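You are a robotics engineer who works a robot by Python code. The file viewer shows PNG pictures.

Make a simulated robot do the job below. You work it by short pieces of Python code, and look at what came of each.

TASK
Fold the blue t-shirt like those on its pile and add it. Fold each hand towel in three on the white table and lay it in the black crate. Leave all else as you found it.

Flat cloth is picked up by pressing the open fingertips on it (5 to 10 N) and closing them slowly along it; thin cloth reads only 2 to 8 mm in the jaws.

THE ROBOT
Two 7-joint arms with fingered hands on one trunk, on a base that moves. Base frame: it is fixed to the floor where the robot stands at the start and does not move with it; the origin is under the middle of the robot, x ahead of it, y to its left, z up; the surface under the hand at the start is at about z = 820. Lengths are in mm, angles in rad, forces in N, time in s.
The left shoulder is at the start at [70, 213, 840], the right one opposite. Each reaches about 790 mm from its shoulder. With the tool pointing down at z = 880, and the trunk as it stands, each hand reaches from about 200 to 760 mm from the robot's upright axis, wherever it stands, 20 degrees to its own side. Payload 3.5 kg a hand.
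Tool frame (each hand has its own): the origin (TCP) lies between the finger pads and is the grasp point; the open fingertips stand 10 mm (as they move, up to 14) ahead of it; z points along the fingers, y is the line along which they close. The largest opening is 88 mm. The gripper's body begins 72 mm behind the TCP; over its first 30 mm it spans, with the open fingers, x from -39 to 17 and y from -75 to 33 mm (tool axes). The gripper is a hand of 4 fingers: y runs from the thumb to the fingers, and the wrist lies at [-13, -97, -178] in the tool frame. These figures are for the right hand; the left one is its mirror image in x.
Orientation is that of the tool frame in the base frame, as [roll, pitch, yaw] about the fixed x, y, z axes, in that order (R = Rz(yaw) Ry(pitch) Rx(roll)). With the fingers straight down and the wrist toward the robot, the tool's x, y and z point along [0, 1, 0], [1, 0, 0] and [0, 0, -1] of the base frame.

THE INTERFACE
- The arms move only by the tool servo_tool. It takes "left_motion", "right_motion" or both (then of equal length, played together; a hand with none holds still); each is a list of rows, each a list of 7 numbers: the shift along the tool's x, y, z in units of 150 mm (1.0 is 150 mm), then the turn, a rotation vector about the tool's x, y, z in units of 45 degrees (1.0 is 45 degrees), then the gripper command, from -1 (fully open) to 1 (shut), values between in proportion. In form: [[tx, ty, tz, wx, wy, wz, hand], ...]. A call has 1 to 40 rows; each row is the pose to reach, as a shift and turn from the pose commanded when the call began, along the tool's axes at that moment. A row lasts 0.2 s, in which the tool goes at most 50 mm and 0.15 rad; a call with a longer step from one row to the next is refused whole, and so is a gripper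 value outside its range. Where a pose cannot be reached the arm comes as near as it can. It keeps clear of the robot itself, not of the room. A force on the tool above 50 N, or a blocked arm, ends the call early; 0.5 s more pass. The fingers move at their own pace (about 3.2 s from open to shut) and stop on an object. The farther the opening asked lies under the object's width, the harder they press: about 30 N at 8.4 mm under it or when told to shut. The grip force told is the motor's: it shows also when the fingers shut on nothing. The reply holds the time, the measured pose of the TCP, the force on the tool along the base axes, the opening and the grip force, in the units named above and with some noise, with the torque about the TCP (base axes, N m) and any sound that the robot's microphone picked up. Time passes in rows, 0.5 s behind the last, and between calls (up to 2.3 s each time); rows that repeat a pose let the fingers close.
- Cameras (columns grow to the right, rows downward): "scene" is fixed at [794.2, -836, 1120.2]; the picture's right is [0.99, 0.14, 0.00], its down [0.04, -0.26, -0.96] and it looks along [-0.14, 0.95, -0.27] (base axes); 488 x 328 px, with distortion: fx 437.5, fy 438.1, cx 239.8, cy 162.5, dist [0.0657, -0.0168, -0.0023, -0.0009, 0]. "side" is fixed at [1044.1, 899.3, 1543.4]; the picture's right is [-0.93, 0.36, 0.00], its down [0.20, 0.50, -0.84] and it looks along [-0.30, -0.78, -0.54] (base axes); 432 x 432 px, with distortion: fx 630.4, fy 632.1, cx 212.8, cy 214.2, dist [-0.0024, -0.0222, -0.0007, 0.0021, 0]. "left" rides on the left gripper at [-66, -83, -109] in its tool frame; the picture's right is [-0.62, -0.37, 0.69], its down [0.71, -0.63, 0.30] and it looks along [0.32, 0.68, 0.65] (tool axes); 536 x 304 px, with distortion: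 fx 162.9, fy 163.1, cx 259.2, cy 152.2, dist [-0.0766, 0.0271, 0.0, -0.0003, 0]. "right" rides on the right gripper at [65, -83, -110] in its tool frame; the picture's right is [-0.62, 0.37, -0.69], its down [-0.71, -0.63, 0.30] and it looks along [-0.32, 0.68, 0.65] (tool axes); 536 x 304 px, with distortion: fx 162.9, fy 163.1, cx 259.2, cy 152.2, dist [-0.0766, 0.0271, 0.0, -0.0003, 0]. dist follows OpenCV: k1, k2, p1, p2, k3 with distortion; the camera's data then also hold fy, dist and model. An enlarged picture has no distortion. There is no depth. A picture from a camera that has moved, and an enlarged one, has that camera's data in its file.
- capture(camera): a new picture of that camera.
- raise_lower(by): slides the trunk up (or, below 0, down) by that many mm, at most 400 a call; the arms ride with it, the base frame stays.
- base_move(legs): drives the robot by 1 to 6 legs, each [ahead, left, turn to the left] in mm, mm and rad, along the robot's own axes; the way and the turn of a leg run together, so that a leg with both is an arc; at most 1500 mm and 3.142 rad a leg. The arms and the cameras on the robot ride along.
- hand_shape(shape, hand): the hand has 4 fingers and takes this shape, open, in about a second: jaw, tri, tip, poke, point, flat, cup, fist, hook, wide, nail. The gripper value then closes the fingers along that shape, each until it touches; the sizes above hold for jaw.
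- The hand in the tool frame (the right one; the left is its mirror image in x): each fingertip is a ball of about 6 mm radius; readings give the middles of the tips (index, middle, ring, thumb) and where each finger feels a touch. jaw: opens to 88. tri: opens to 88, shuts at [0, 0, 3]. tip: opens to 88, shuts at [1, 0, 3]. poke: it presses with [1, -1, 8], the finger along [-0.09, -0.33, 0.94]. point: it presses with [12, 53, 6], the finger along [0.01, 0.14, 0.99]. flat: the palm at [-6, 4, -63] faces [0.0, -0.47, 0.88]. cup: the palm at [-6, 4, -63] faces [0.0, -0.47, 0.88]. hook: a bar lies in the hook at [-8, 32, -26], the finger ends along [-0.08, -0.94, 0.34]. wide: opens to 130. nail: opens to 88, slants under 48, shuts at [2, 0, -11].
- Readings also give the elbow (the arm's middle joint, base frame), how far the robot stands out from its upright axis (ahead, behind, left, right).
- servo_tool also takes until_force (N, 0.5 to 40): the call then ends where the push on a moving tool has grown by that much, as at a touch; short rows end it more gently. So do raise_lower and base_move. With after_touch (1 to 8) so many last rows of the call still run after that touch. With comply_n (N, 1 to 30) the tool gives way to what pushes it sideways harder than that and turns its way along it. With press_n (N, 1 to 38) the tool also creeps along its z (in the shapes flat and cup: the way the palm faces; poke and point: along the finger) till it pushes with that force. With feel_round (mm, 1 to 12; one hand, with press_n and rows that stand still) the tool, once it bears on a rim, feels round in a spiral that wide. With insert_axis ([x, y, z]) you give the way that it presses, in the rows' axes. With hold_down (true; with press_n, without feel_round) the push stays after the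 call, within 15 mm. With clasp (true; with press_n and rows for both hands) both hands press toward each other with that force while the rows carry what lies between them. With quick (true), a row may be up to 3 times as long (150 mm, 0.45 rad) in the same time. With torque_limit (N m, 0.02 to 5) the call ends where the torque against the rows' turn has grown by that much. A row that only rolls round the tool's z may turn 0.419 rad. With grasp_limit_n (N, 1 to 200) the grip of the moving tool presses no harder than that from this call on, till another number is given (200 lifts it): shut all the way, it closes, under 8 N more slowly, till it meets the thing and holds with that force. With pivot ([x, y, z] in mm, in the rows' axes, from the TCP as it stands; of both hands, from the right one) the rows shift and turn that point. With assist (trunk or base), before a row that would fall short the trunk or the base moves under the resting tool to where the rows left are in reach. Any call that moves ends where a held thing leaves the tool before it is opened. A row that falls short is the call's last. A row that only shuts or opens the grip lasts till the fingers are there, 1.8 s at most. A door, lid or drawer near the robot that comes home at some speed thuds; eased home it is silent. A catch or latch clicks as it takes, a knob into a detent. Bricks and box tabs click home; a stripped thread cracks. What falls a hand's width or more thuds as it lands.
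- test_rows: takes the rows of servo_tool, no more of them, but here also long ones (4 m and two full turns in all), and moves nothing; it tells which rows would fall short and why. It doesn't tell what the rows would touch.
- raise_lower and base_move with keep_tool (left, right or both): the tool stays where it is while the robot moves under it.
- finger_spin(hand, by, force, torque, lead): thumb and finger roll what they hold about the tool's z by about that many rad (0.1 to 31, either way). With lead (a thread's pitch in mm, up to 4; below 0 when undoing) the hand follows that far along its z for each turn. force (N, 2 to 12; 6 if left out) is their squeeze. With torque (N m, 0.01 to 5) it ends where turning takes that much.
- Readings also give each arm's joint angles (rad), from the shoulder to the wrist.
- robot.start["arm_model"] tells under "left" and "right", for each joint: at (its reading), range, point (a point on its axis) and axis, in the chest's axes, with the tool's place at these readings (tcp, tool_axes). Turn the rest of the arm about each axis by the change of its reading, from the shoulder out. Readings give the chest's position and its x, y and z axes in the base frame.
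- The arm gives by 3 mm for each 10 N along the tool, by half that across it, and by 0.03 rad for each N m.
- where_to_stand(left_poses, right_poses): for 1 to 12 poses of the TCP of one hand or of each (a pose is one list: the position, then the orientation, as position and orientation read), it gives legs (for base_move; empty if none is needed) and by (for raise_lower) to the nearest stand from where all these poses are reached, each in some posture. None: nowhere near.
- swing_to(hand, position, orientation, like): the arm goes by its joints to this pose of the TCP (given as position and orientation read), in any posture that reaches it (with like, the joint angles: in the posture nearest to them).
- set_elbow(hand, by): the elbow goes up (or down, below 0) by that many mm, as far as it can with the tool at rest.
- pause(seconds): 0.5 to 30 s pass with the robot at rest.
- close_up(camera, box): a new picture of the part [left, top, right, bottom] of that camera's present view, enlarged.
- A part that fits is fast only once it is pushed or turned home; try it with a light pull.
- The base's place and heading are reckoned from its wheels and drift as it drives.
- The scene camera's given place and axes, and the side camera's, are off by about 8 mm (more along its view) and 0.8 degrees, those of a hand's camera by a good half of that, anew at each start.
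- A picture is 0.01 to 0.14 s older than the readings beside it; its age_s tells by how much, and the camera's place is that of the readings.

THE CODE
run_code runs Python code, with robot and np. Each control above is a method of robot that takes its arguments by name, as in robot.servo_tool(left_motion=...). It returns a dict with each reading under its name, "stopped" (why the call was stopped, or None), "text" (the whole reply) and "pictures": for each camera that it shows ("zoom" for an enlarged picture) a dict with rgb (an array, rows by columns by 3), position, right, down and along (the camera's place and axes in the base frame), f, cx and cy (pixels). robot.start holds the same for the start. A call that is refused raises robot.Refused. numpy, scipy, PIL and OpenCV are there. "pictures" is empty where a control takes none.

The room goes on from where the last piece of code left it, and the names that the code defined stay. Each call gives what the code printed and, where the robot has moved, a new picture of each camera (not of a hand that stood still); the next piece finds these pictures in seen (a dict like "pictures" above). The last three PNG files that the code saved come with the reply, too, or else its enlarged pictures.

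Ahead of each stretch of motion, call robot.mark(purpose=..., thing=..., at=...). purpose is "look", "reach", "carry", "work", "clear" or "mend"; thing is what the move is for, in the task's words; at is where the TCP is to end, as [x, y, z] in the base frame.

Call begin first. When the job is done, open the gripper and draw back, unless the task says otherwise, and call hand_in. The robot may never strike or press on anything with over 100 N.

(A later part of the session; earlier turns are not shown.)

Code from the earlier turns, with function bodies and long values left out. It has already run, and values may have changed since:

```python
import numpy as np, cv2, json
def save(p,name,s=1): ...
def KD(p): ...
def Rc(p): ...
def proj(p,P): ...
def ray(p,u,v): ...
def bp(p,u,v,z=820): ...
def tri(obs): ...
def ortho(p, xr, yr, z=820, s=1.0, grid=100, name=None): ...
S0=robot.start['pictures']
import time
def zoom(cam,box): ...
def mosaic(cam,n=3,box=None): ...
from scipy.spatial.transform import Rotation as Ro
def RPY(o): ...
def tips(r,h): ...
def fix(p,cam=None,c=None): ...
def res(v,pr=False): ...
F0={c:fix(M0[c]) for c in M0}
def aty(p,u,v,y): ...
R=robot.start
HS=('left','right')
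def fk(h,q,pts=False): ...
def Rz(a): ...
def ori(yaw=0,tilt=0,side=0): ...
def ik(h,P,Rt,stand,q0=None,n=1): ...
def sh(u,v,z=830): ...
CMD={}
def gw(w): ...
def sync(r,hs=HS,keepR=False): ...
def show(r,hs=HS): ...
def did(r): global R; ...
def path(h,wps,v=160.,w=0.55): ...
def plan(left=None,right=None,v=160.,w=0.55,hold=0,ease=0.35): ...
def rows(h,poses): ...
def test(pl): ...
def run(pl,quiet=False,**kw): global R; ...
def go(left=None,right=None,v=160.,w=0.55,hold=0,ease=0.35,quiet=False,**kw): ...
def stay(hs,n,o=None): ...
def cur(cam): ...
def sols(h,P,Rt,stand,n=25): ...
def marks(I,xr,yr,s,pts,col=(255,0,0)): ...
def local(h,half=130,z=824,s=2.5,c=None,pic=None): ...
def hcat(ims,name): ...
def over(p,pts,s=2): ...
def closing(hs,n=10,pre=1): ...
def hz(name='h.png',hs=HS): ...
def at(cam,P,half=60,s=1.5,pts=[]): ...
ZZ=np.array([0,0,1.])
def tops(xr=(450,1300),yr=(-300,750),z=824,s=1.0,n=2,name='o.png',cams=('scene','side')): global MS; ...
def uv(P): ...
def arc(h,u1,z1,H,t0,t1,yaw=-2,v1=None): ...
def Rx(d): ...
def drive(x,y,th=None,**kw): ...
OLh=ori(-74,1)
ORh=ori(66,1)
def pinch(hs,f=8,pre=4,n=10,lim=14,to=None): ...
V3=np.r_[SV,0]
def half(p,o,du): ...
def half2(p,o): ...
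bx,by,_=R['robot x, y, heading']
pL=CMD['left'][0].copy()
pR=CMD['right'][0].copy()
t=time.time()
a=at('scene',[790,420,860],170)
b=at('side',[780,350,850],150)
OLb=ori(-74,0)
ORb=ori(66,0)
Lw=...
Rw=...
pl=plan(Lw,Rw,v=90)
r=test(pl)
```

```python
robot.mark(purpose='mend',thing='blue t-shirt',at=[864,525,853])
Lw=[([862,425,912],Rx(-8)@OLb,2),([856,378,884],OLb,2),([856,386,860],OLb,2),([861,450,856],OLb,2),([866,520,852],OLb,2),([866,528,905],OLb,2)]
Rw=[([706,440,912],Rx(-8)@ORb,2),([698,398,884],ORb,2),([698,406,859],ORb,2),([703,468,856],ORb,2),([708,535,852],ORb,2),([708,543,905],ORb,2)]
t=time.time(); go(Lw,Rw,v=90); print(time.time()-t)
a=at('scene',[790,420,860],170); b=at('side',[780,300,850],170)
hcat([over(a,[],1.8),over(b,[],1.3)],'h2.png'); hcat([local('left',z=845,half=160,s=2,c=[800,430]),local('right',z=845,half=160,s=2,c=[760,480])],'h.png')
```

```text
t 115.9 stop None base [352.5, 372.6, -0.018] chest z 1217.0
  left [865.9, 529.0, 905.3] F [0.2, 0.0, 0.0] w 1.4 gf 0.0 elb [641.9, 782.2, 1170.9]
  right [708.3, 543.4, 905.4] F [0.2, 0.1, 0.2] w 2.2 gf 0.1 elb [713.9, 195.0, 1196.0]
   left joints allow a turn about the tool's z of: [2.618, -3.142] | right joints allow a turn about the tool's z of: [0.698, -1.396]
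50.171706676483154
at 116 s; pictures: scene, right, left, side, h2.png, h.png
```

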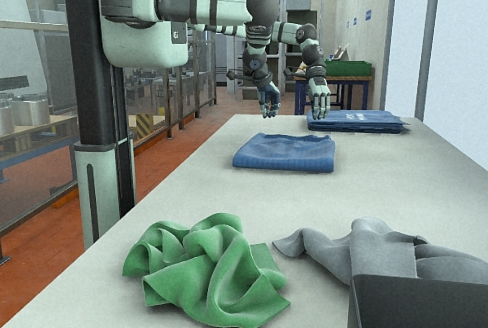

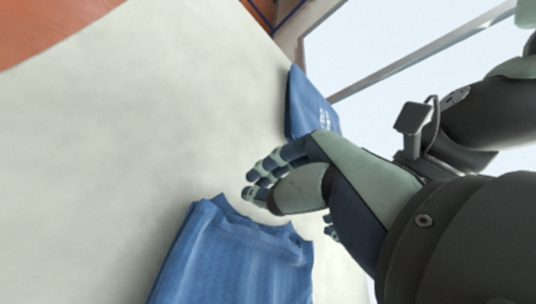

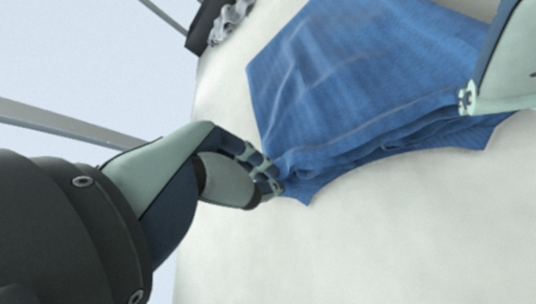

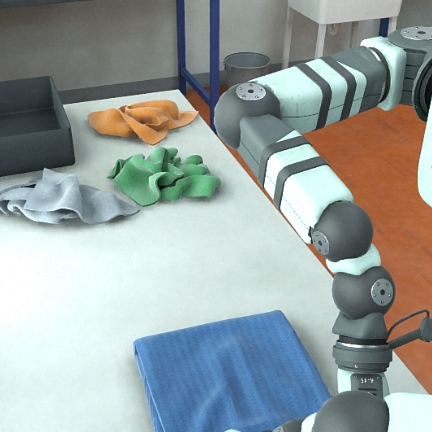

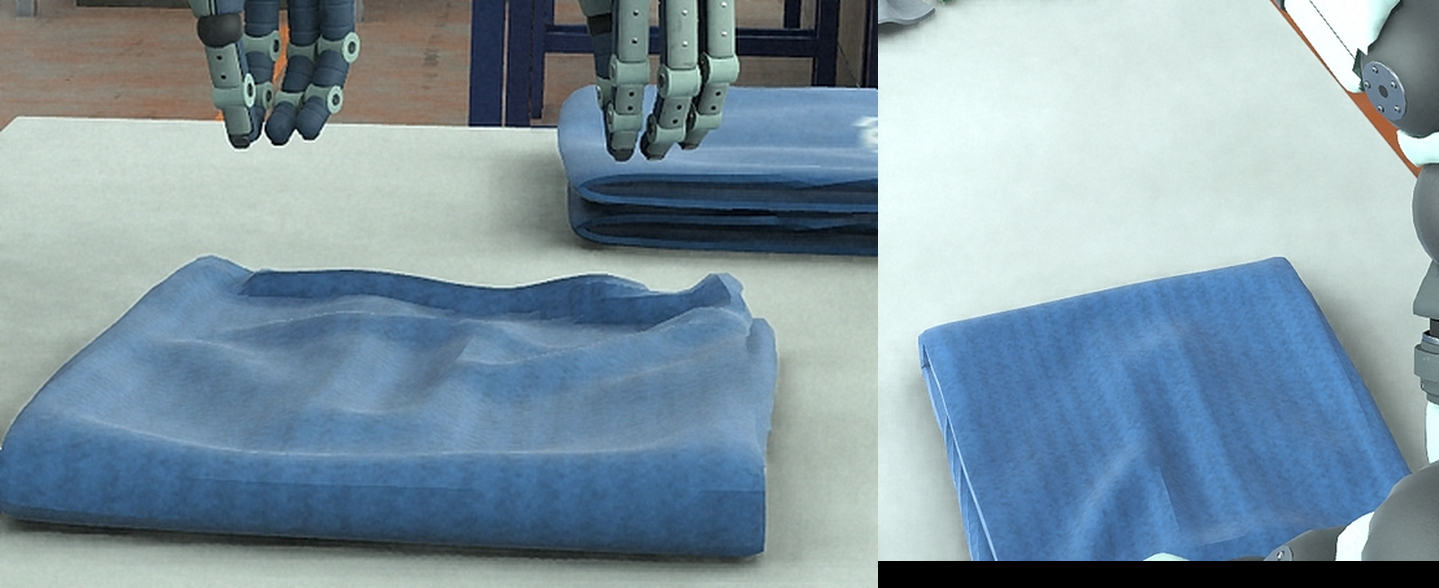

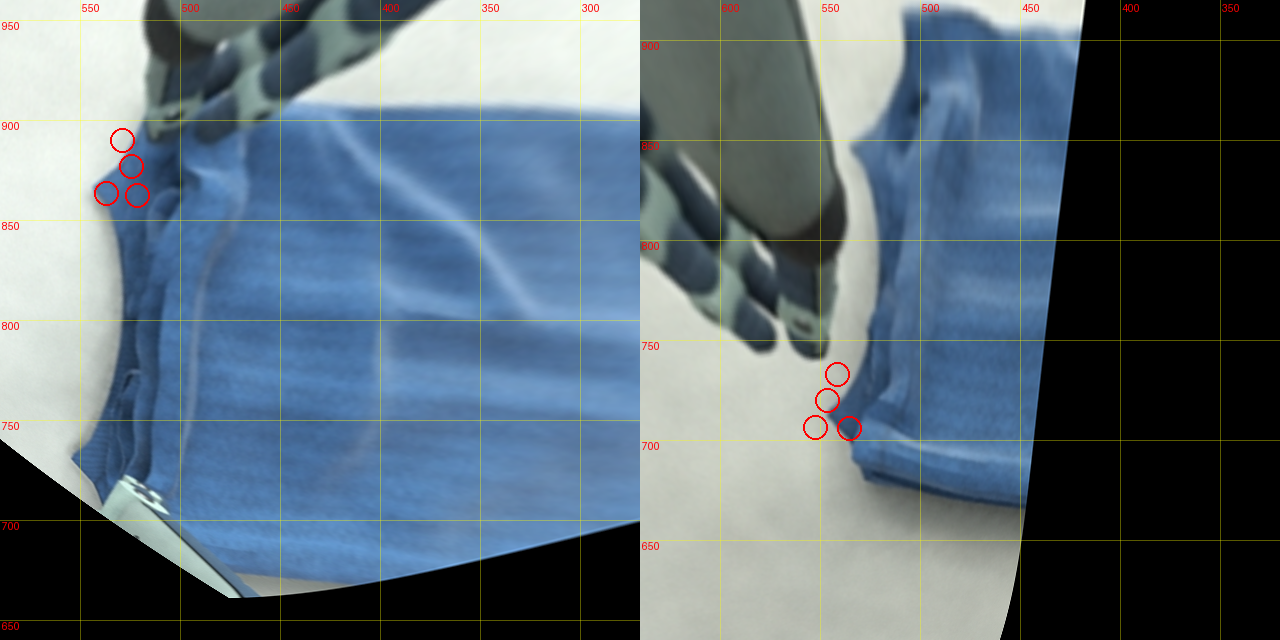

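```python
pl0=fix(S0['left'],'left')
for z in (0,): print('leg foot',bp(pl0,277,271,z).round(),bp(pl0,275.5,265.5,z).round())
for z in (200,228,260): print('base',bp(F0['side'],1078,932,z).round(),bp(F0['side'],1190,897,z).round(),bp(F0['side'],1253,900,z).round())
OLp=ori(-112,-7); ORp=ori(-76,-7)
Lw=[([865,380,930],ori(-95,-3),50),([852,203,885],OLp,50),([852,203,838],OLp,50)]
Rw=[([700,400,935],ori(-5,-3),50),([688,216,885],ORp,50),([688,216,838],ORp,50)]
pl=plan(Lw,Rw,v=190); r=test(pl)
for st in ((352,372,-.018,1217),(370,430,-.35,1217),(380,480,-.55,1217),(380,540,-.75,1217)):
    print(st,[round(ik(h,P,o,st,n=4)[0]) for h,P,o in (('left',[852,203,838],OLp),('right',[688,216,838],ORp),('left',[872,450,1200],ori(-112,20)),('right',[708,463,1200],ori(-76,20)))])
for st in ((370,740,0.1,1217),(390,720,0.12,1217),(400,700,0.15,1217)):
  for tl in (30,45):
    print(st,tl,[round(ik(h,P,o,st,n=4)[0]) for h,P,o in (('left',[1185,917,1195],ori(-20,tl)),('right',[1180,753,1195],ori(16,tl)),('left',[880,925,900],ori(-20,tl)),('right',[875,761,900],ori(16,tl)))])
```

```text
leg foot [ 557. 1018.    0.] [ 592. 1012.    0.]
base [  47. -284.  200.] [ -99. -286.  200.] [-161. -256.  200.]
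base [  67. -259.  228.] [ -76. -261.  228.] [-136. -232.  228.]
base [  91. -231.  260.] [ -48. -233.  260.] [-107. -205.  260.]
26 rows: left hand would fall short: row 25, 26 (row 25: joint 2 at its end (1 is at the shoulder); short by 18.0 mm and 0.0 rad; the last pose is in reach with the trunk moved by -100.0 mm; with assist the robot looks for a place from which the rows are in reach)
left fingertips at the last pose, as now bent (base frame): [[845.0, 200.0, 833.0], [858.0, 195.0, 833.0], [871.0, 189.0, 837.0], [855.0, 212.0, 837.0]]
right fingertips at the last pose, as now bent (base frame): [[695.0, 212.0, 835.0], [681.0, 209.0, 835.0], [668.0, 204.0, 838.0], [685.0, 225.0, 837.0]]
(352, 372, -0.018, 1217) [15, 0, 0, 108]
(370, 430, -0.35, 1217) [0, 0, 0, 104]
(380, 480, -0.55, 1217) [0, 0, 0, 92]
(380, 540, -0.75, 1217) [0, 0, 0, 79]
(370, 740, 0.1, 1217) 30 [20, 0, 0, 0]
(370, 740, 0.1, 1217) 45 [1, 0, 0, 0]
(390, 720, 0.12, 1217) 30 [9, 0, 0, 0]
(390, 720, 0.12, 1217) 45 [0, 0, 0, 0]
(400, 700, 0.15, 1217) 30 [7, 0, 0, 0]
(400, 700, 0.15, 1217) 45 [0, 0, 0, 0]
at 116 s; pictures: scene, side
```

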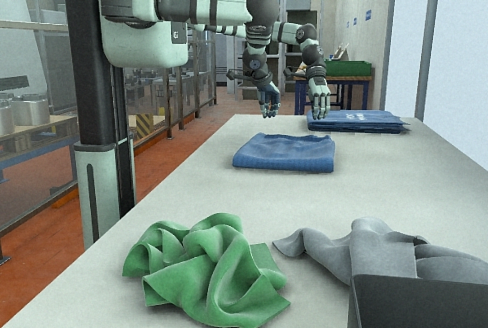

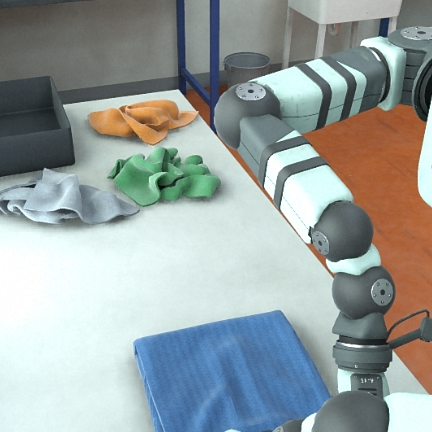

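```python
OLp=ori(-99,-7); ORp=ori(-68,-7)
GL=np.array([848,205,838.]); GR=np.array([694,218,838.]); GC=(GL+GR)/2
def pair(c,rot,tilt,sep=1.0):
    """both hands, turned by rot degrees as one, tipped about the line between them"""
    Rr=Rz(np.radians(rot)); ax=(GL-GR)/np.linalg.norm(GL-GR); Rt=Ro.from_rotvec(-ax*np.radians(tilt)).as_matrix(); c=np.array(c,float)
    return (c+sep*Rr@(GL-GC),Rr@Rt@OLp,0),(c+sep*Rr@(GR-GC),Rr@Rt@ORp,0)
print((pair(GC,0,30)[0][1]@[0,0,1]).round(2))
Lw=[([865,380,930],ori(-90,-3),50),(GL+47*ZZ,OLp,50)]; Rw=[([705,400,935],ori(0,-3),50),(GR+47*ZZ,ORp,50)]
up=[pair(GC+[3,25,50],0,5),pair(GC+[15,90,160],5,10),pair([850,345,1130],35,20),pair([900,372,1235],84,35)]
r=test(plan(Lw+[(GL,OLp,50)]+[u[0] for u in up],Rw+[(GR,ORp,50)]+[u[1] for u in up],v=190))
```

```text
[-0.02 -0.39 -0.92]
48 rows: every row is in reach
left fingertips at the last pose, as now bent (base frame): [[921.0, 442.0, 1234.0], [924.0, 456.0, 1235.0], [926.0, 470.0, 1239.0], [908.0, 451.0, 1229.0]]
right fingertips at the last pose, as now bent (base frame): [[892.0, 304.0, 1235.0], [895.0, 290.0, 1238.0], [897.0, 278.0, 1245.0], [880.0, 294.0, 1230.0]]
at 116 s; pictures: scene, side
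```

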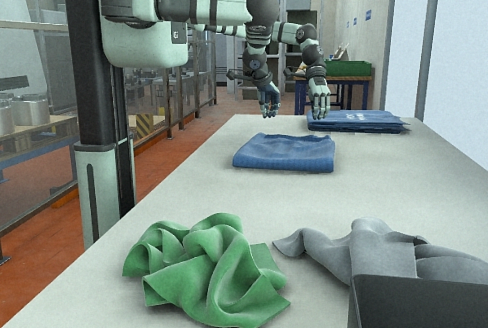

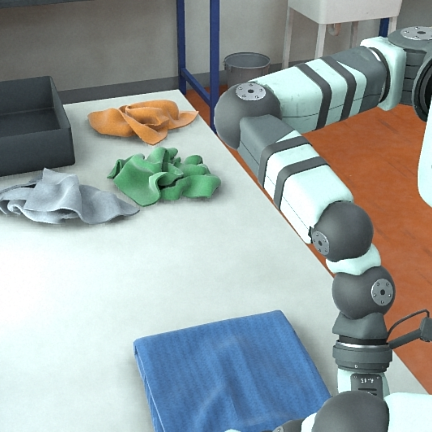

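```python
robot.mark(purpose='reach',thing='blue t-shirt',at=GL.round().tolist())
t=time.time(); go(Lw,Rw,v=190); print(time.time()-t)
hcat([local('left',z=838),local('right',z=838)],'h.png')
a=at('scene',[770,200,860],170); b=at('side',[770,200,860],170); T=np.vstack([tips(R,h) for h in HS])
hcat([over(a,T,1.8),over(b,T,1.3)],'h2.png')
```

```text
t 121.7 stop None base [352.5, 372.6, -0.018] chest z 1217.1
  left [848.6, 206.6, 885.0] F [0.0, 0.1, 0.1] w 48.2 gf 0.1 elb [693.0, 456.9, 1183.9]
  right [694.6, 219.7, 885.9] F [0.1, 0.1, 0.6] w 50.2 gf 0.0 elb [698.1, 196.0, 1313.9]
   left joints allow a turn about the tool's z of: [0.0, -1.571] | right joints allow a turn about the tool's z of: [0.524, -1.047]
11.582338809967041
at 122 s; pictures: scene, right, left, side, h.png, h2.png
```

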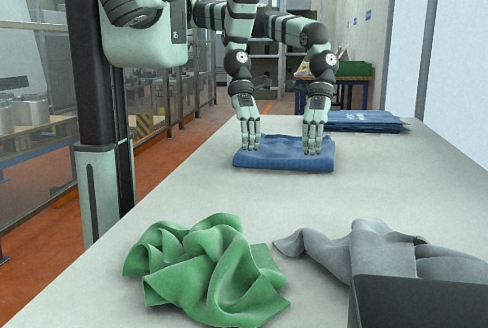

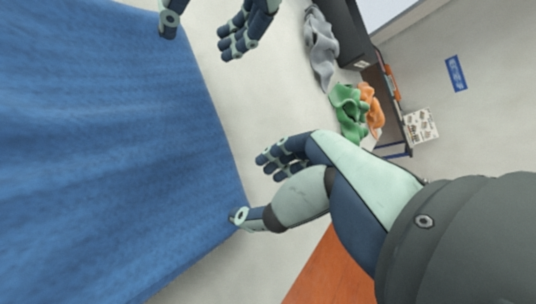

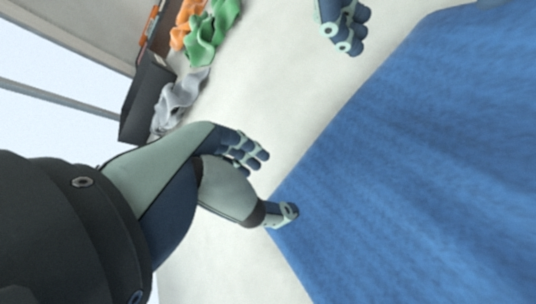

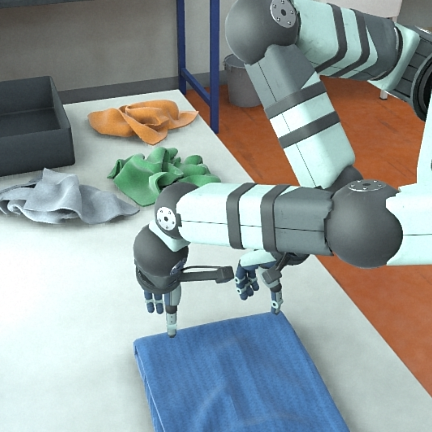

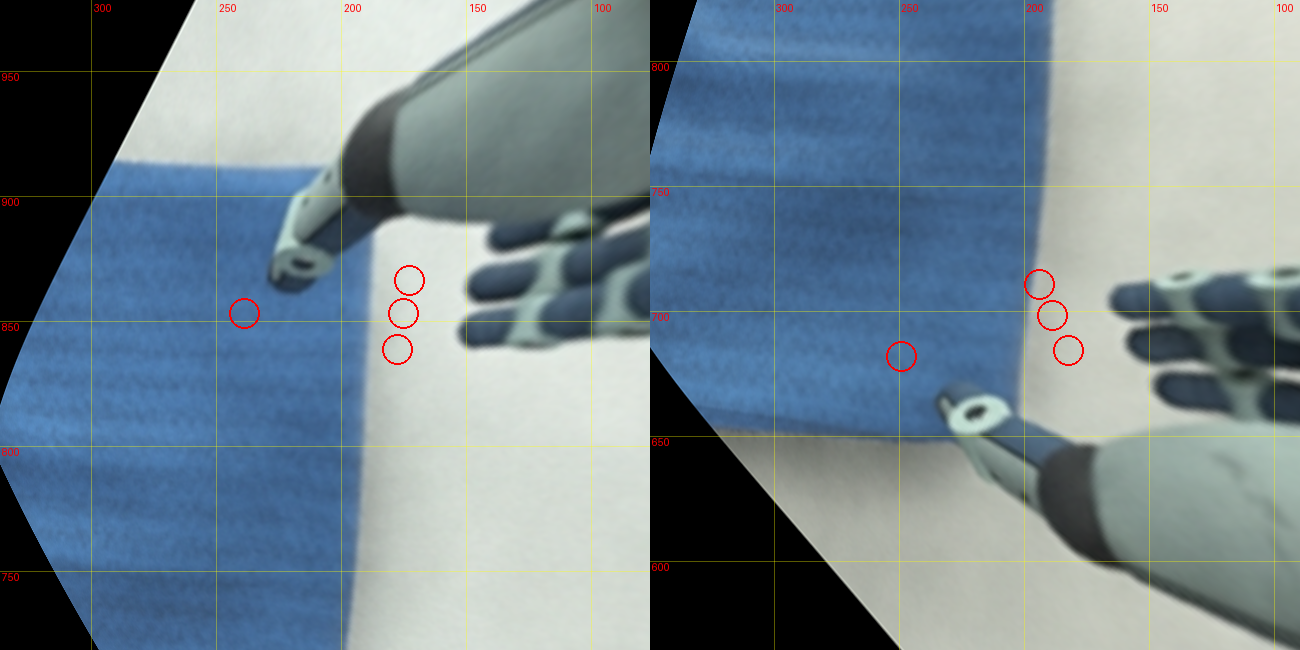

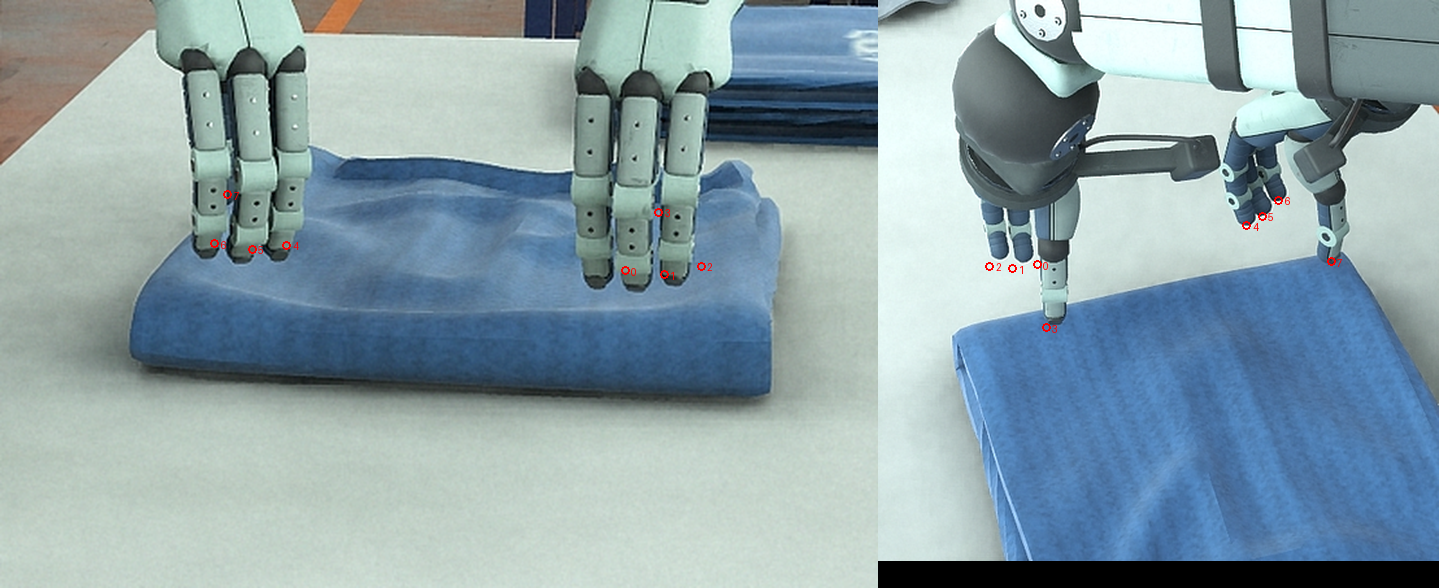

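```python
GL=np.array([858,202,843.]); GR=np.array([695,208,843.])
t=time.time(); go([(GL+[0,0,22],OLp,50),(GL,OLp,50)],[(GR+[0,0,22],ORp,50),(GR,ORp,50)],v=60,quiet=True)
pinch(HS,f=7,lim=16); print(time.time()-t)
a=at('scene',[770,200,860],170); b=at('side',[770,200,860],170)
hcat([over(a,[],1.8),over(b,[],1.3)],'h2.png'); hz()
```

```text
pressed [([857.8, 204.7, 834.9], [0.7, -1.0, 6.8]), ([694.3, 210.3, 834.9], [-0.1, 0.1, 1.9])]
t 130.5 stop None base [352.5, 372.6, -0.018] chest z 1216.2
  left [857.8, 205.8, 834.6] F [1.1, 0.4, 7.9] w 12.5 gf 15.7 elb [681.1, 442.9, 1159.1]
  right [694.1, 211.2, 833.3] F [0.1, 0.8, 8.2] w 9.4 gf 15.7 elb [709.1, 201.0, 1266.0]
   left joints allow a turn about the tool's z of: [0.0, -1.222] | right joints allow a turn about the tool's z of: [0.349, -0.873]
[[[-4.1, 10.7, 1.7], [9.1, 10.8, 1.9], [22.5, 9.5, -0.3], [-1.6, -6.3, 0.2]], [[5.8, 11.0, 3.5], [-9.5, 10.7, 2.1], [-23.6, 8.5, 1.5], [0.8, -6.1, 1.7]]]
280.2541198730469
at 131 s; pictures: scene, right, left, side, h2.png, h.png
```

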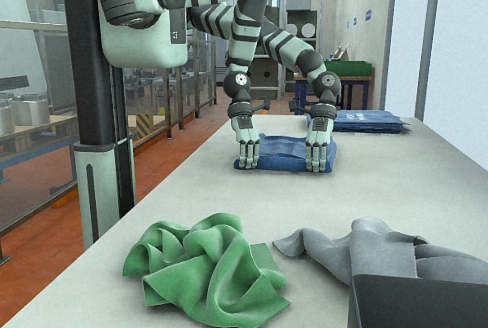

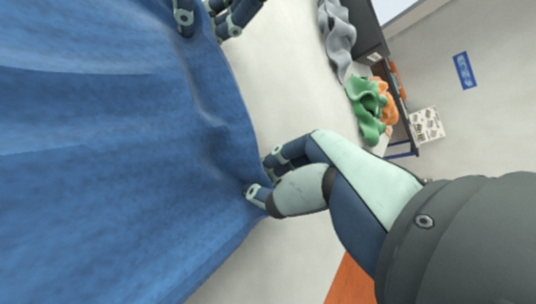

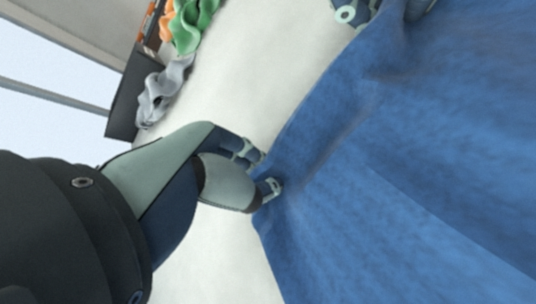

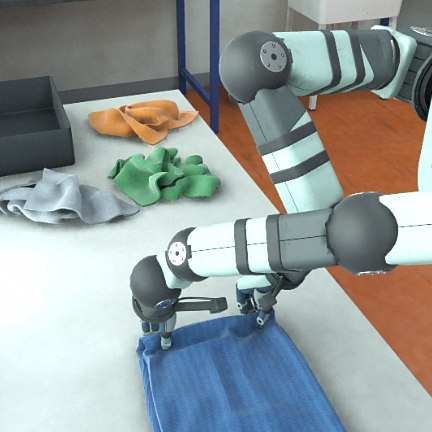

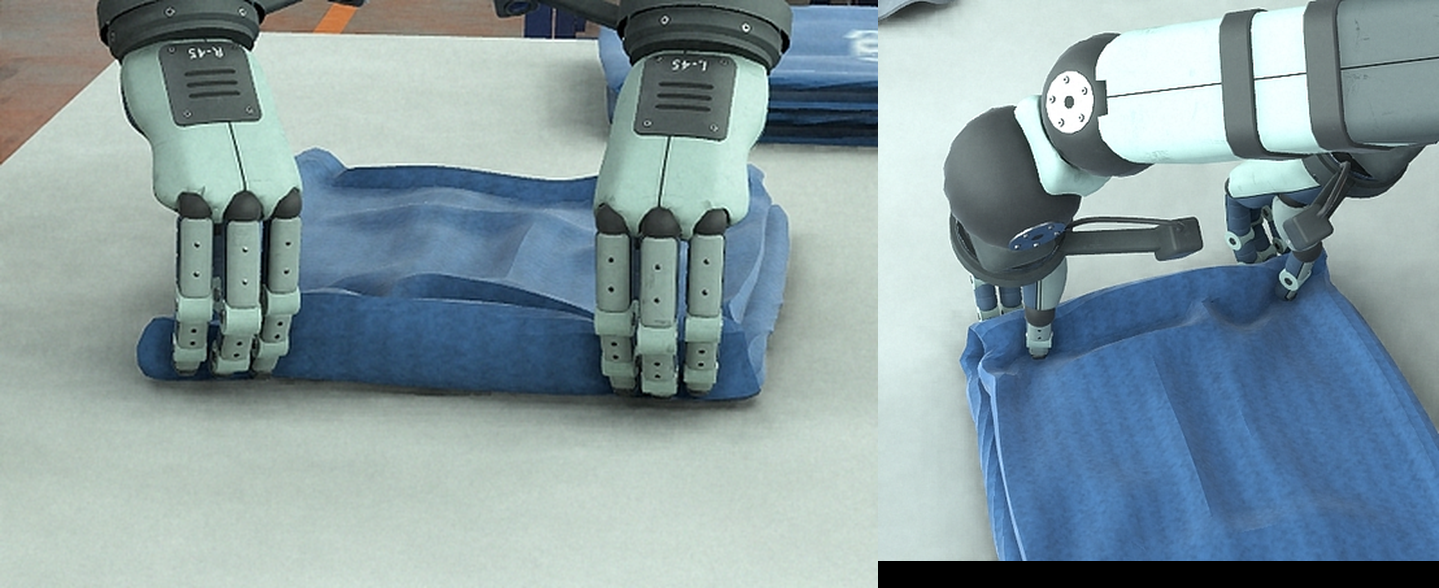

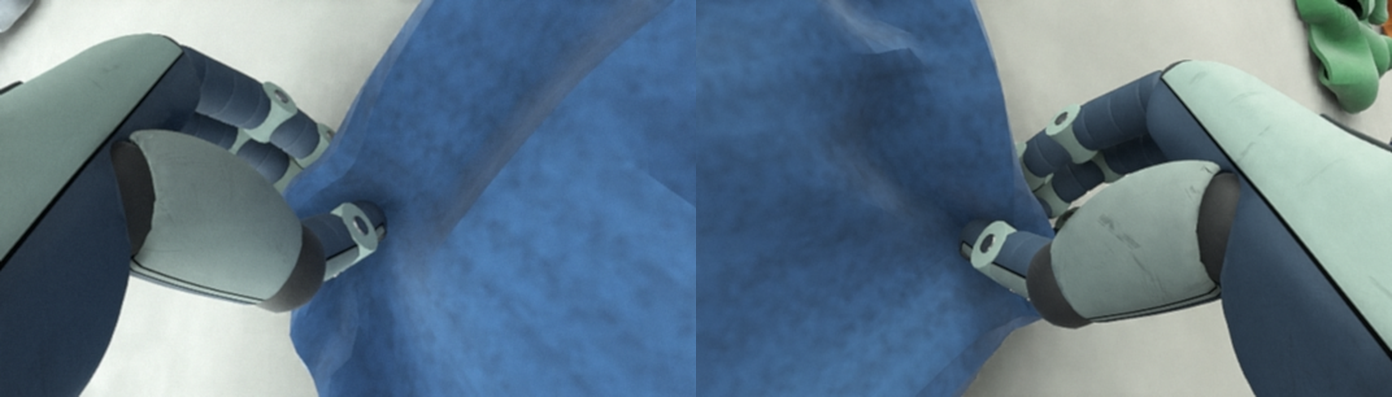

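```python
GL=CMD['left'][0].copy(); GR=CMD['right'][0].copy(); GL[2]=GR[2]=833; GC=(GL+GR)/2
up=[pair(GC+[2,15,45],0,4),pair(GC+[12,85,165],3,10),pair([845,355,1130],28,20),pair([900,385,1240],84,35)]
pl=plan([u[0] for u in up],[u[1] for u in up],v=130,w=0.42); r=test(pl)
if 'every row' in r['text']:
    robot.mark(purpose='carry',thing='blue t-shirt',at=[880,915,905])
    t=time.time(); run(pl); print(time.time()-t)
    a=at('scene',[900,385,1030],330); b=at('side',[900,385,1030],250)
    hcat([over(a,[],1.8),over(b,[],1.3)],'h2.png')
```

```text
26 rows: right hand would fall short: row 11, 12, 13, 14, 15, 16, 17, 18, 19, 20, 21, 22, 23, 24, 25, 26 (row 11: the arm would meet the robot's body; short by 27.0 mm and 0.07 rad; another posture of the arm reaches the last pose; with assist the robot looks for a place from which the rows are in reach)
left fingertips at the last pose, as now bent (base frame): [[919.0, 459.0, 1242.0], [923.0, 472.0, 1243.0], [923.0, 486.0, 1245.0], [905.0, 466.0, 1236.0]]
right fingertips at the last pose, as now bent (base frame): [[899.0, 311.0, 1240.0], [901.0, 297.0, 1244.0], [900.0, 283.0, 1247.0], [884.0, 303.0, 1236.0]]
at 131 s; pictures: scene, side
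```

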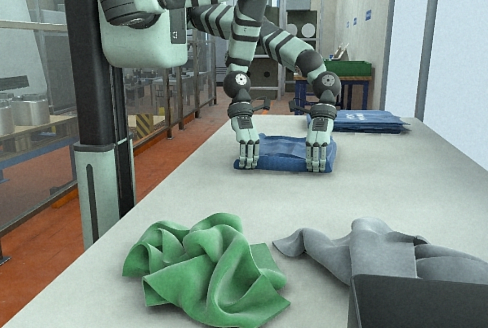

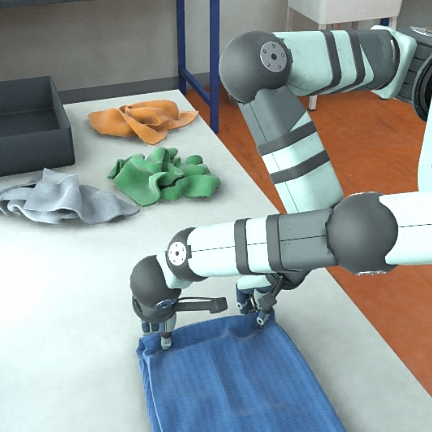

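```python
cands=[[pair(GC+[4,15,45],0,4),pair(GC+[35,70,160],10,5),pair([870,325,1120],42,12),pair([910,385,1240],84,30)],
[pair(GC+[4,15,45],0,2),pair(GC+[25,75,160],6,3),pair([860,330,1125],38,10),pair([910,385,1240],84,30)],
[pair(GC+[6,12,45],2,2),pair(GC+[50,60,155],16,3),pair([890,315,1115],50,10),pair([920,385,1240],84,30)]]
ok=[]
for up in cands:
    pl=plan([u[0] for u in up],[u[1] for u in up],v=130,w=0.42); r=test(pl); ok.append('every row' in r['text'])
```

```text
24 rows: every row is in reach
left fingertips at the last pose, as now bent (base frame): [[929.0, 459.0, 1241.0], [933.0, 472.0, 1242.0], [934.0, 486.0, 1244.0], [914.0, 466.0, 1236.0]]
right fingertips at the last pose, as now bent (base frame): [[909.0, 311.0, 1240.0], [911.0, 297.0, 1243.0], [911.0, 283.0, 1246.0], [894.0, 303.0, 1236.0]]
25 rows: every row is in reach
left fingertips at the last pose, as now bent (base frame): [[929.0, 459.0, 1241.0], [933.0, 472.0, 1242.0], [934.0, 486.0, 1244.0], [914.0, 466.0, 1236.0]]
right fingertips at the last pose, as now bent (base frame): [[909.0, 311.0, 1240.0], [911.0, 297.0, 1243.0], [911.0, 283.0, 1246.0], [894.0, 303.0, 1236.0]]
23 rows: every row is in reach
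left fingertips at the last pose, as now bent (base frame): [[940.0, 459.0, 1241.0], [943.0, 472.0, 1242.0], [944.0, 486.0, 1244.0], [924.0, 466.0, 1236.0]]
right fingertips at the last pose, as now bent (base frame): [[919.0, 311.0, 1240.0], [921.0, 296.0, 1243.0], [921.0, 283.0, 1246.0], [904.0, 303.0, 1236.0]]
at 131 s; pictures: scene, side
```

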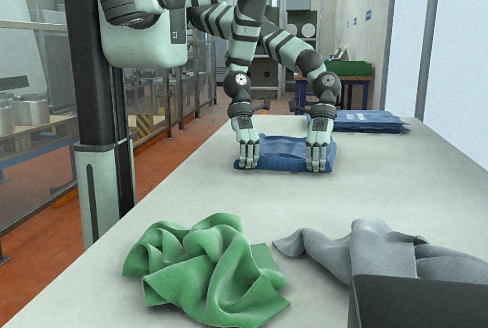

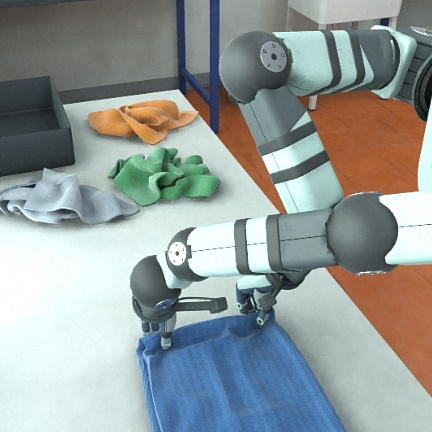

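```python
up=cands[1]; pl=plan([u[0] for u in up],[u[1] for u in up],v=125,w=0.42)
robot.mark(purpose='carry',thing='blue t-shirt',at=[880,915,905])
t=time.time(); run(pl); print(time.time()-t)
a=at('scene',[900,385,1030],330); b=at('side',[900,385,1030],250)
hcat([over(a,[],1.8),over(b,[],1.3)],'h2.png')
```

```text
t 137.3 stop None base [352.5, 372.6, -0.018] chest z 1216.0
  left [920.5, 465.9, 1238.6] F [0.0, -0.6, -0.7] w 11.0 gf 16.0 elb [603.2, 722.1, 1410.9]
  right [898.7, 303.8, 1238.9] F [0.5, 1.1, -1.6] w 7.4 gf 16.2 elb [558.9, 101.0, 1471.9]
   left joints allow a turn about the tool's z of: [3.665, -1.222] | right joints allow a turn about the tool's z of: [1.047, -3.142]
202.36698389053345
at 137 s; pictures: scene, right, left, side, h2.png
```

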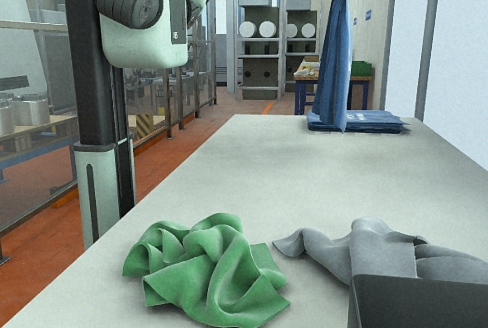

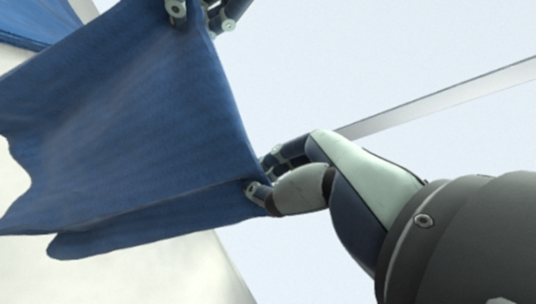

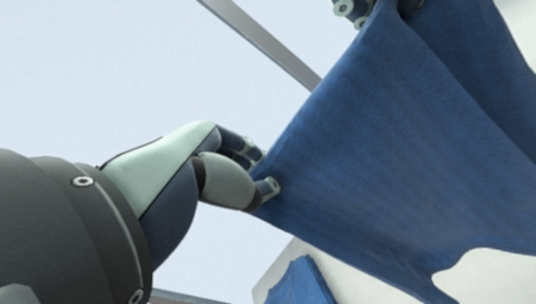

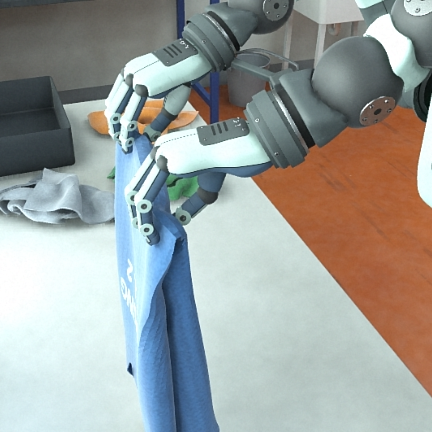

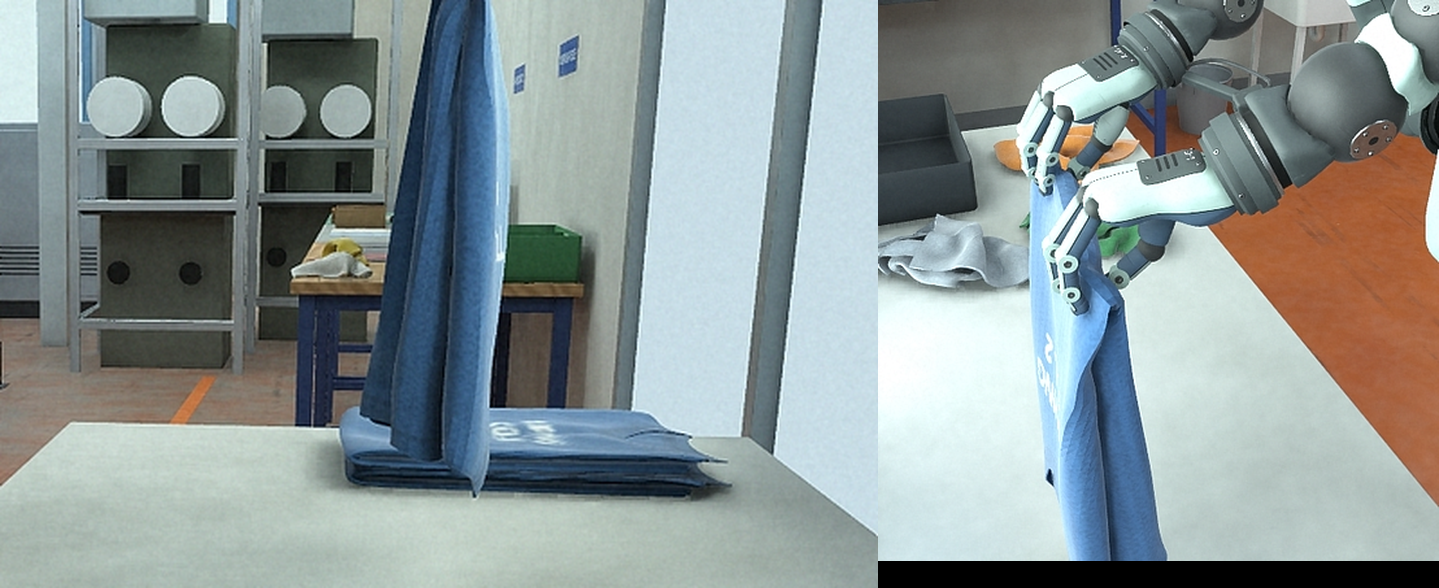

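```python
print('peak',aty(a,475/1.8,497/1.8,310).round(),'shoulder',aty(a,450/1.8,472/1.8,265).round(),'hem',aty(a,420/1.8,460/1.8,265).round(),aty(a,365/1.8,418/1.8,500).round())
for st in ((390,720,0.12,1217),(400,715,0.12,1217)):
  for tl in (30,45,55):
    A=pair([1180,835,1205],90,tl); B=pair([880,845,900],90,tl*.6)
    print(st,tl,[round(ik(h,P[0],P[1],st,n=3)[0]) for h,P in (('left',A[0]),('right',A[1]),('left',B[0]),('right',B[1]))])
print(GL-GR)
zl=fix(zoom('left',[230,0,536,304]),'left'); zr=fix(zoom('right',[0,0,306,304]),'right'); hcat([over(zl,[],1.5),over(zr,[],1.5)],'h.png')
```

```text
peak [924. 310. 897.] shoulder [902. 265. 922.] hem [882. 265. 930.] [854. 500. 921.]
(390, 720, 0.12, 1217) 30 [11, 0, 0, 0]
(390, 720, 0.12, 1217) 45 [0, 0, 0, 0]
(390, 720, 0.12, 1217) 55 [0, 0, 0, 0]
(400, 715, 0.12, 1217) 30 [3, 0, 0, 0]
(400, 715, 0.12, 1217) 45 [0, 0, 0, 0]
(400, 715, 0.12, 1217) 55 [0, 0, 0, 0]
[163.7  -5.4   0. ]
at 138 s; pictures: h.png
```

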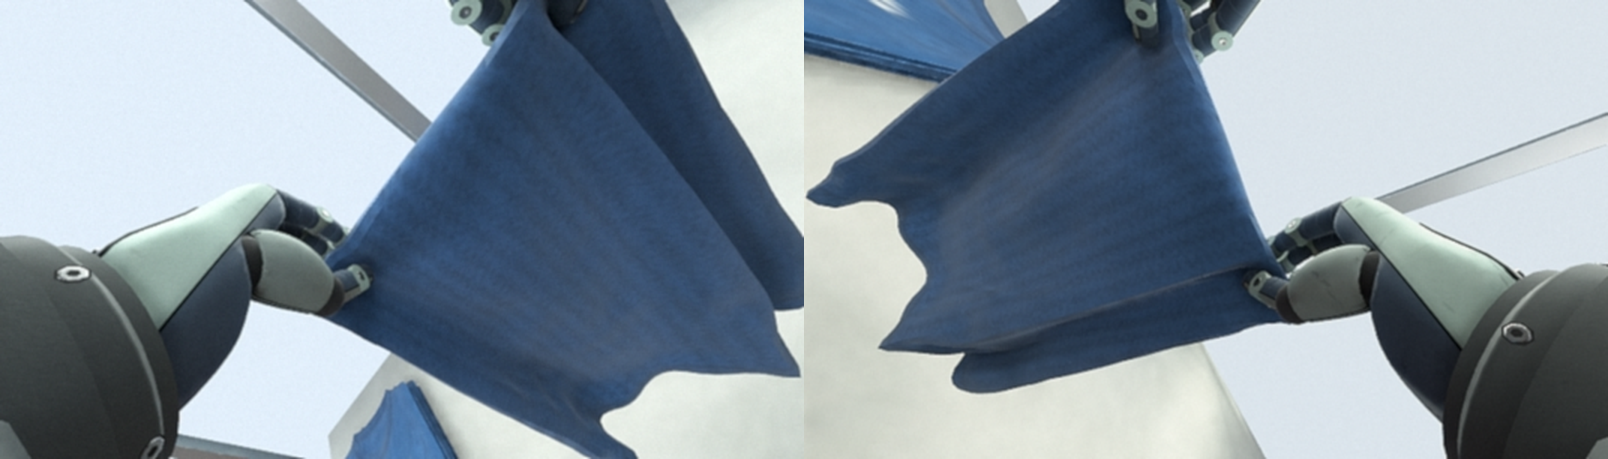

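```python
t=time.time(); drive(392,718,0.12); print(time.time()-t)
a=at('scene',[1000,830,1000],330); save(a,'z1.png',2.5)
hcat([local('left',z=862,half=260,s=1.3,c=[1000,830]),local('right',z=862,half=260,s=1.3,c=[1000,830])],'h.png')
```

```text
t 141.1 stop None base [388.0, 730.4, 0.131] chest z 1216.0
  left [934.8, 913.1, 1237.6] F [-0.1, -0.9, -0.6] w 11.0 gf 16.6 elb [582.1, 1116.0, 1410.9]
  right [937.7, 749.2, 1239.0] F [0.1, 1.2, -1.3] w 7.3 gf 15.9 elb [632.0, 496.0, 1472.0]
87.37797260284424
at 142 s; pictures: scene, right, left, side, z1.png, h.png
```

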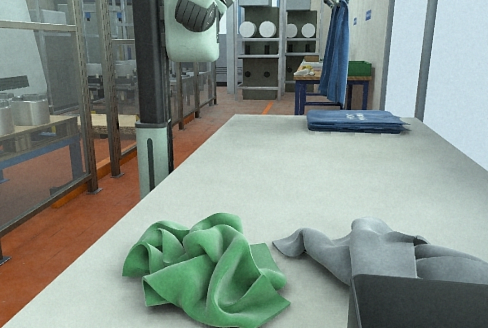

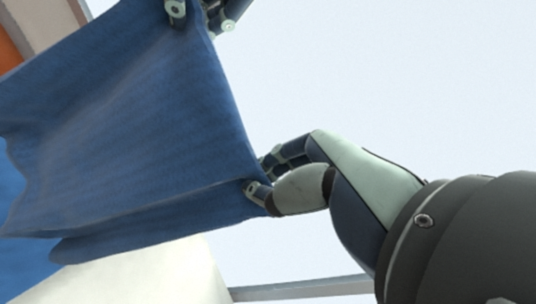

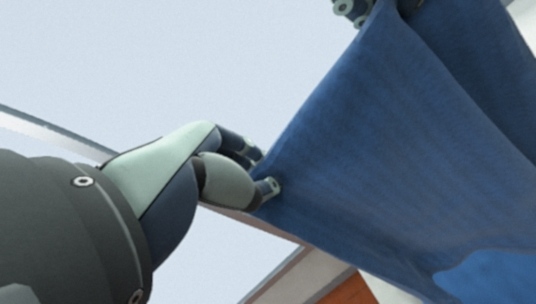

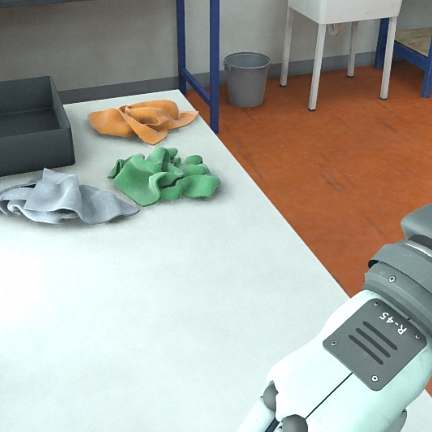

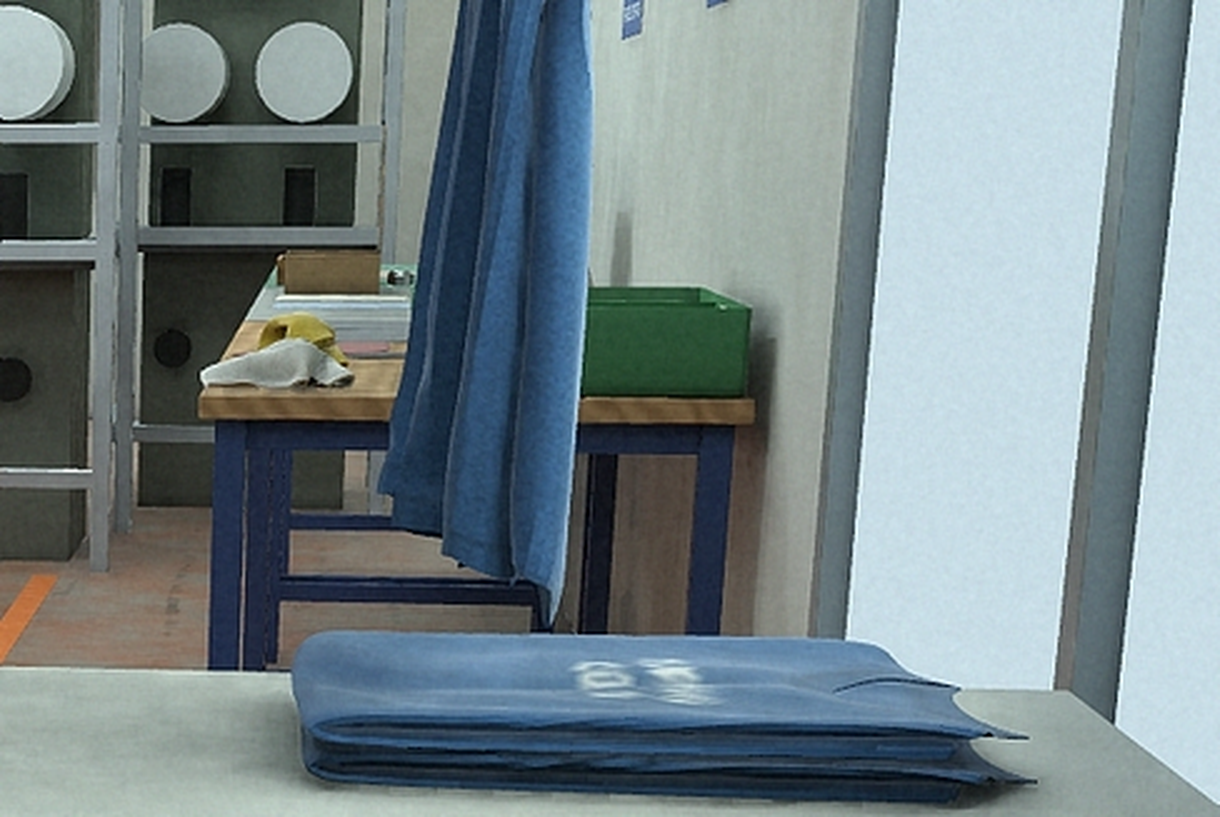

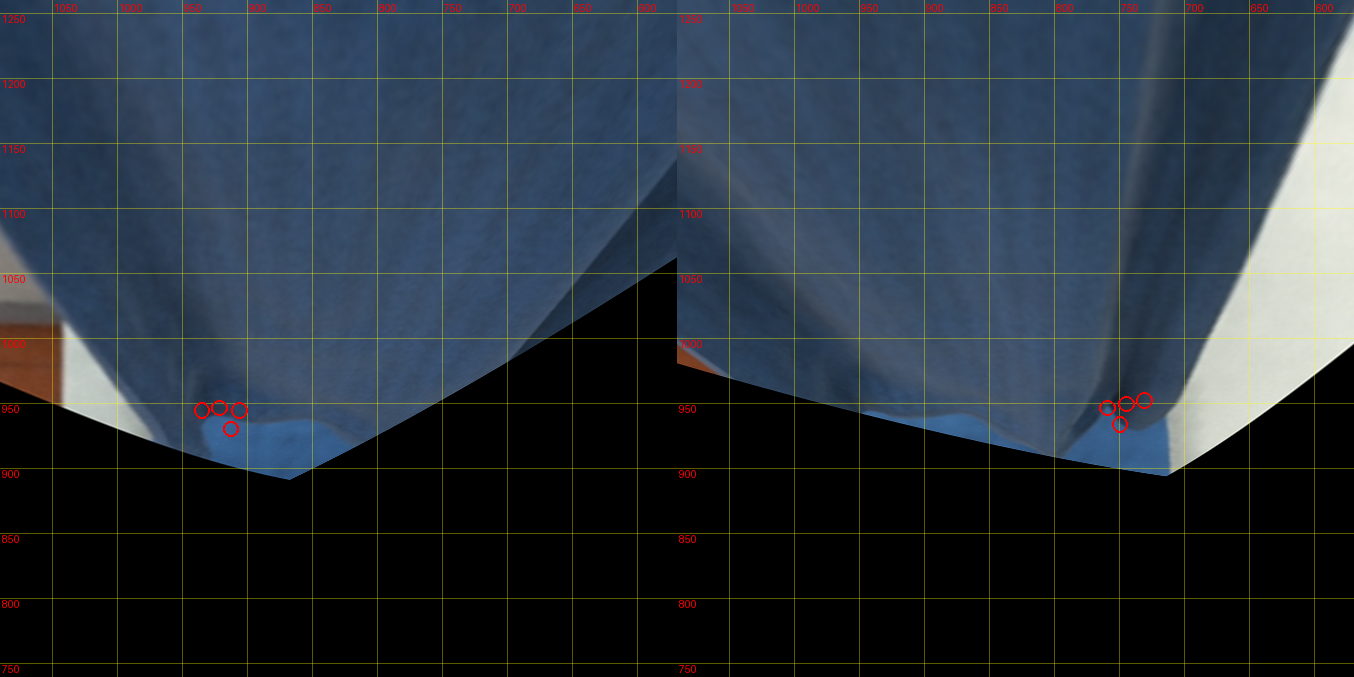

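```python
A=pair([1205,826,1222],91,50)
lay=[pair(c,91,tl) for c,tl in (([1185,827,1190],50),([1130,829,1150],49),([1055,831,1095],47),([975,833,1022],45),([912,835,955],44),([872,836,900],44))]
pl=plan([A[0]],[A[1]],v=120); r=test(pl); r2=test(plan([A[0]]+[u[0] for u in lay],[A[1]]+[u[1] for u in lay],v=130))
if 'every row' in r2['text']:
    t=time.time(); run(pl); print(time.time()-t)
    a=at('scene',[1100,830,950],260); save(a,'z1.png',2.5)
    hcat([local('left',z=862,half=260,s=1.3,c=[1100,830]),local('right',z=862,half=260,s=1.3,c=[1100,830])],'h.png')
```

```text
12 rows: every row is in reach
left fingertips at the last pose, as now bent (base frame): [[1214.0, 900.0, 1228.0], [1216.0, 914.0, 1230.0], [1215.0, 929.0, 1230.0], [1203.0, 907.0, 1220.0]]
right fingertips at the last pose, as now bent (base frame): [[1213.0, 752.0, 1225.0], [1214.0, 738.0, 1229.0], [1214.0, 724.0, 1233.0], [1201.0, 743.0, 1218.0]]
29 rows: every row is in reach
left fingertips at the last pose, as now bent (base frame): [[882.0, 910.0, 904.0], [885.0, 925.0, 906.0], [883.0, 939.0, 907.0], [870.0, 917.0, 898.0]]
right fingertips at the last pose, as now bent (base frame): [[880.0, 763.0, 901.0], [883.0, 748.0, 905.0], [883.0, 734.0, 909.0], [868.0, 754.0, 896.0]]
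t 147.5 stop None base [387.9, 730.4, 0.131] chest z 1215.5
  left [1210.1, 905.3, 1222.6] F [0.0, -0.7, -0.8] w 10.4 gf 15.9 elb [720.9, 938.1, 1261.9]
  right [1204.1, 742.3, 1222.3] F [0.2, 1.4, -2.2] w 7.2 gf 15.5 elb [751.1, 578.1, 1340.8]
   left joints allow a turn about the tool's z of: [0.0, -0.175] | right joints allow a turn about the tool's z of: [0.524, -0.698]
98.83191180229187
at 148 s; pictures: scene, right, left, side, z1.png, h.png
```

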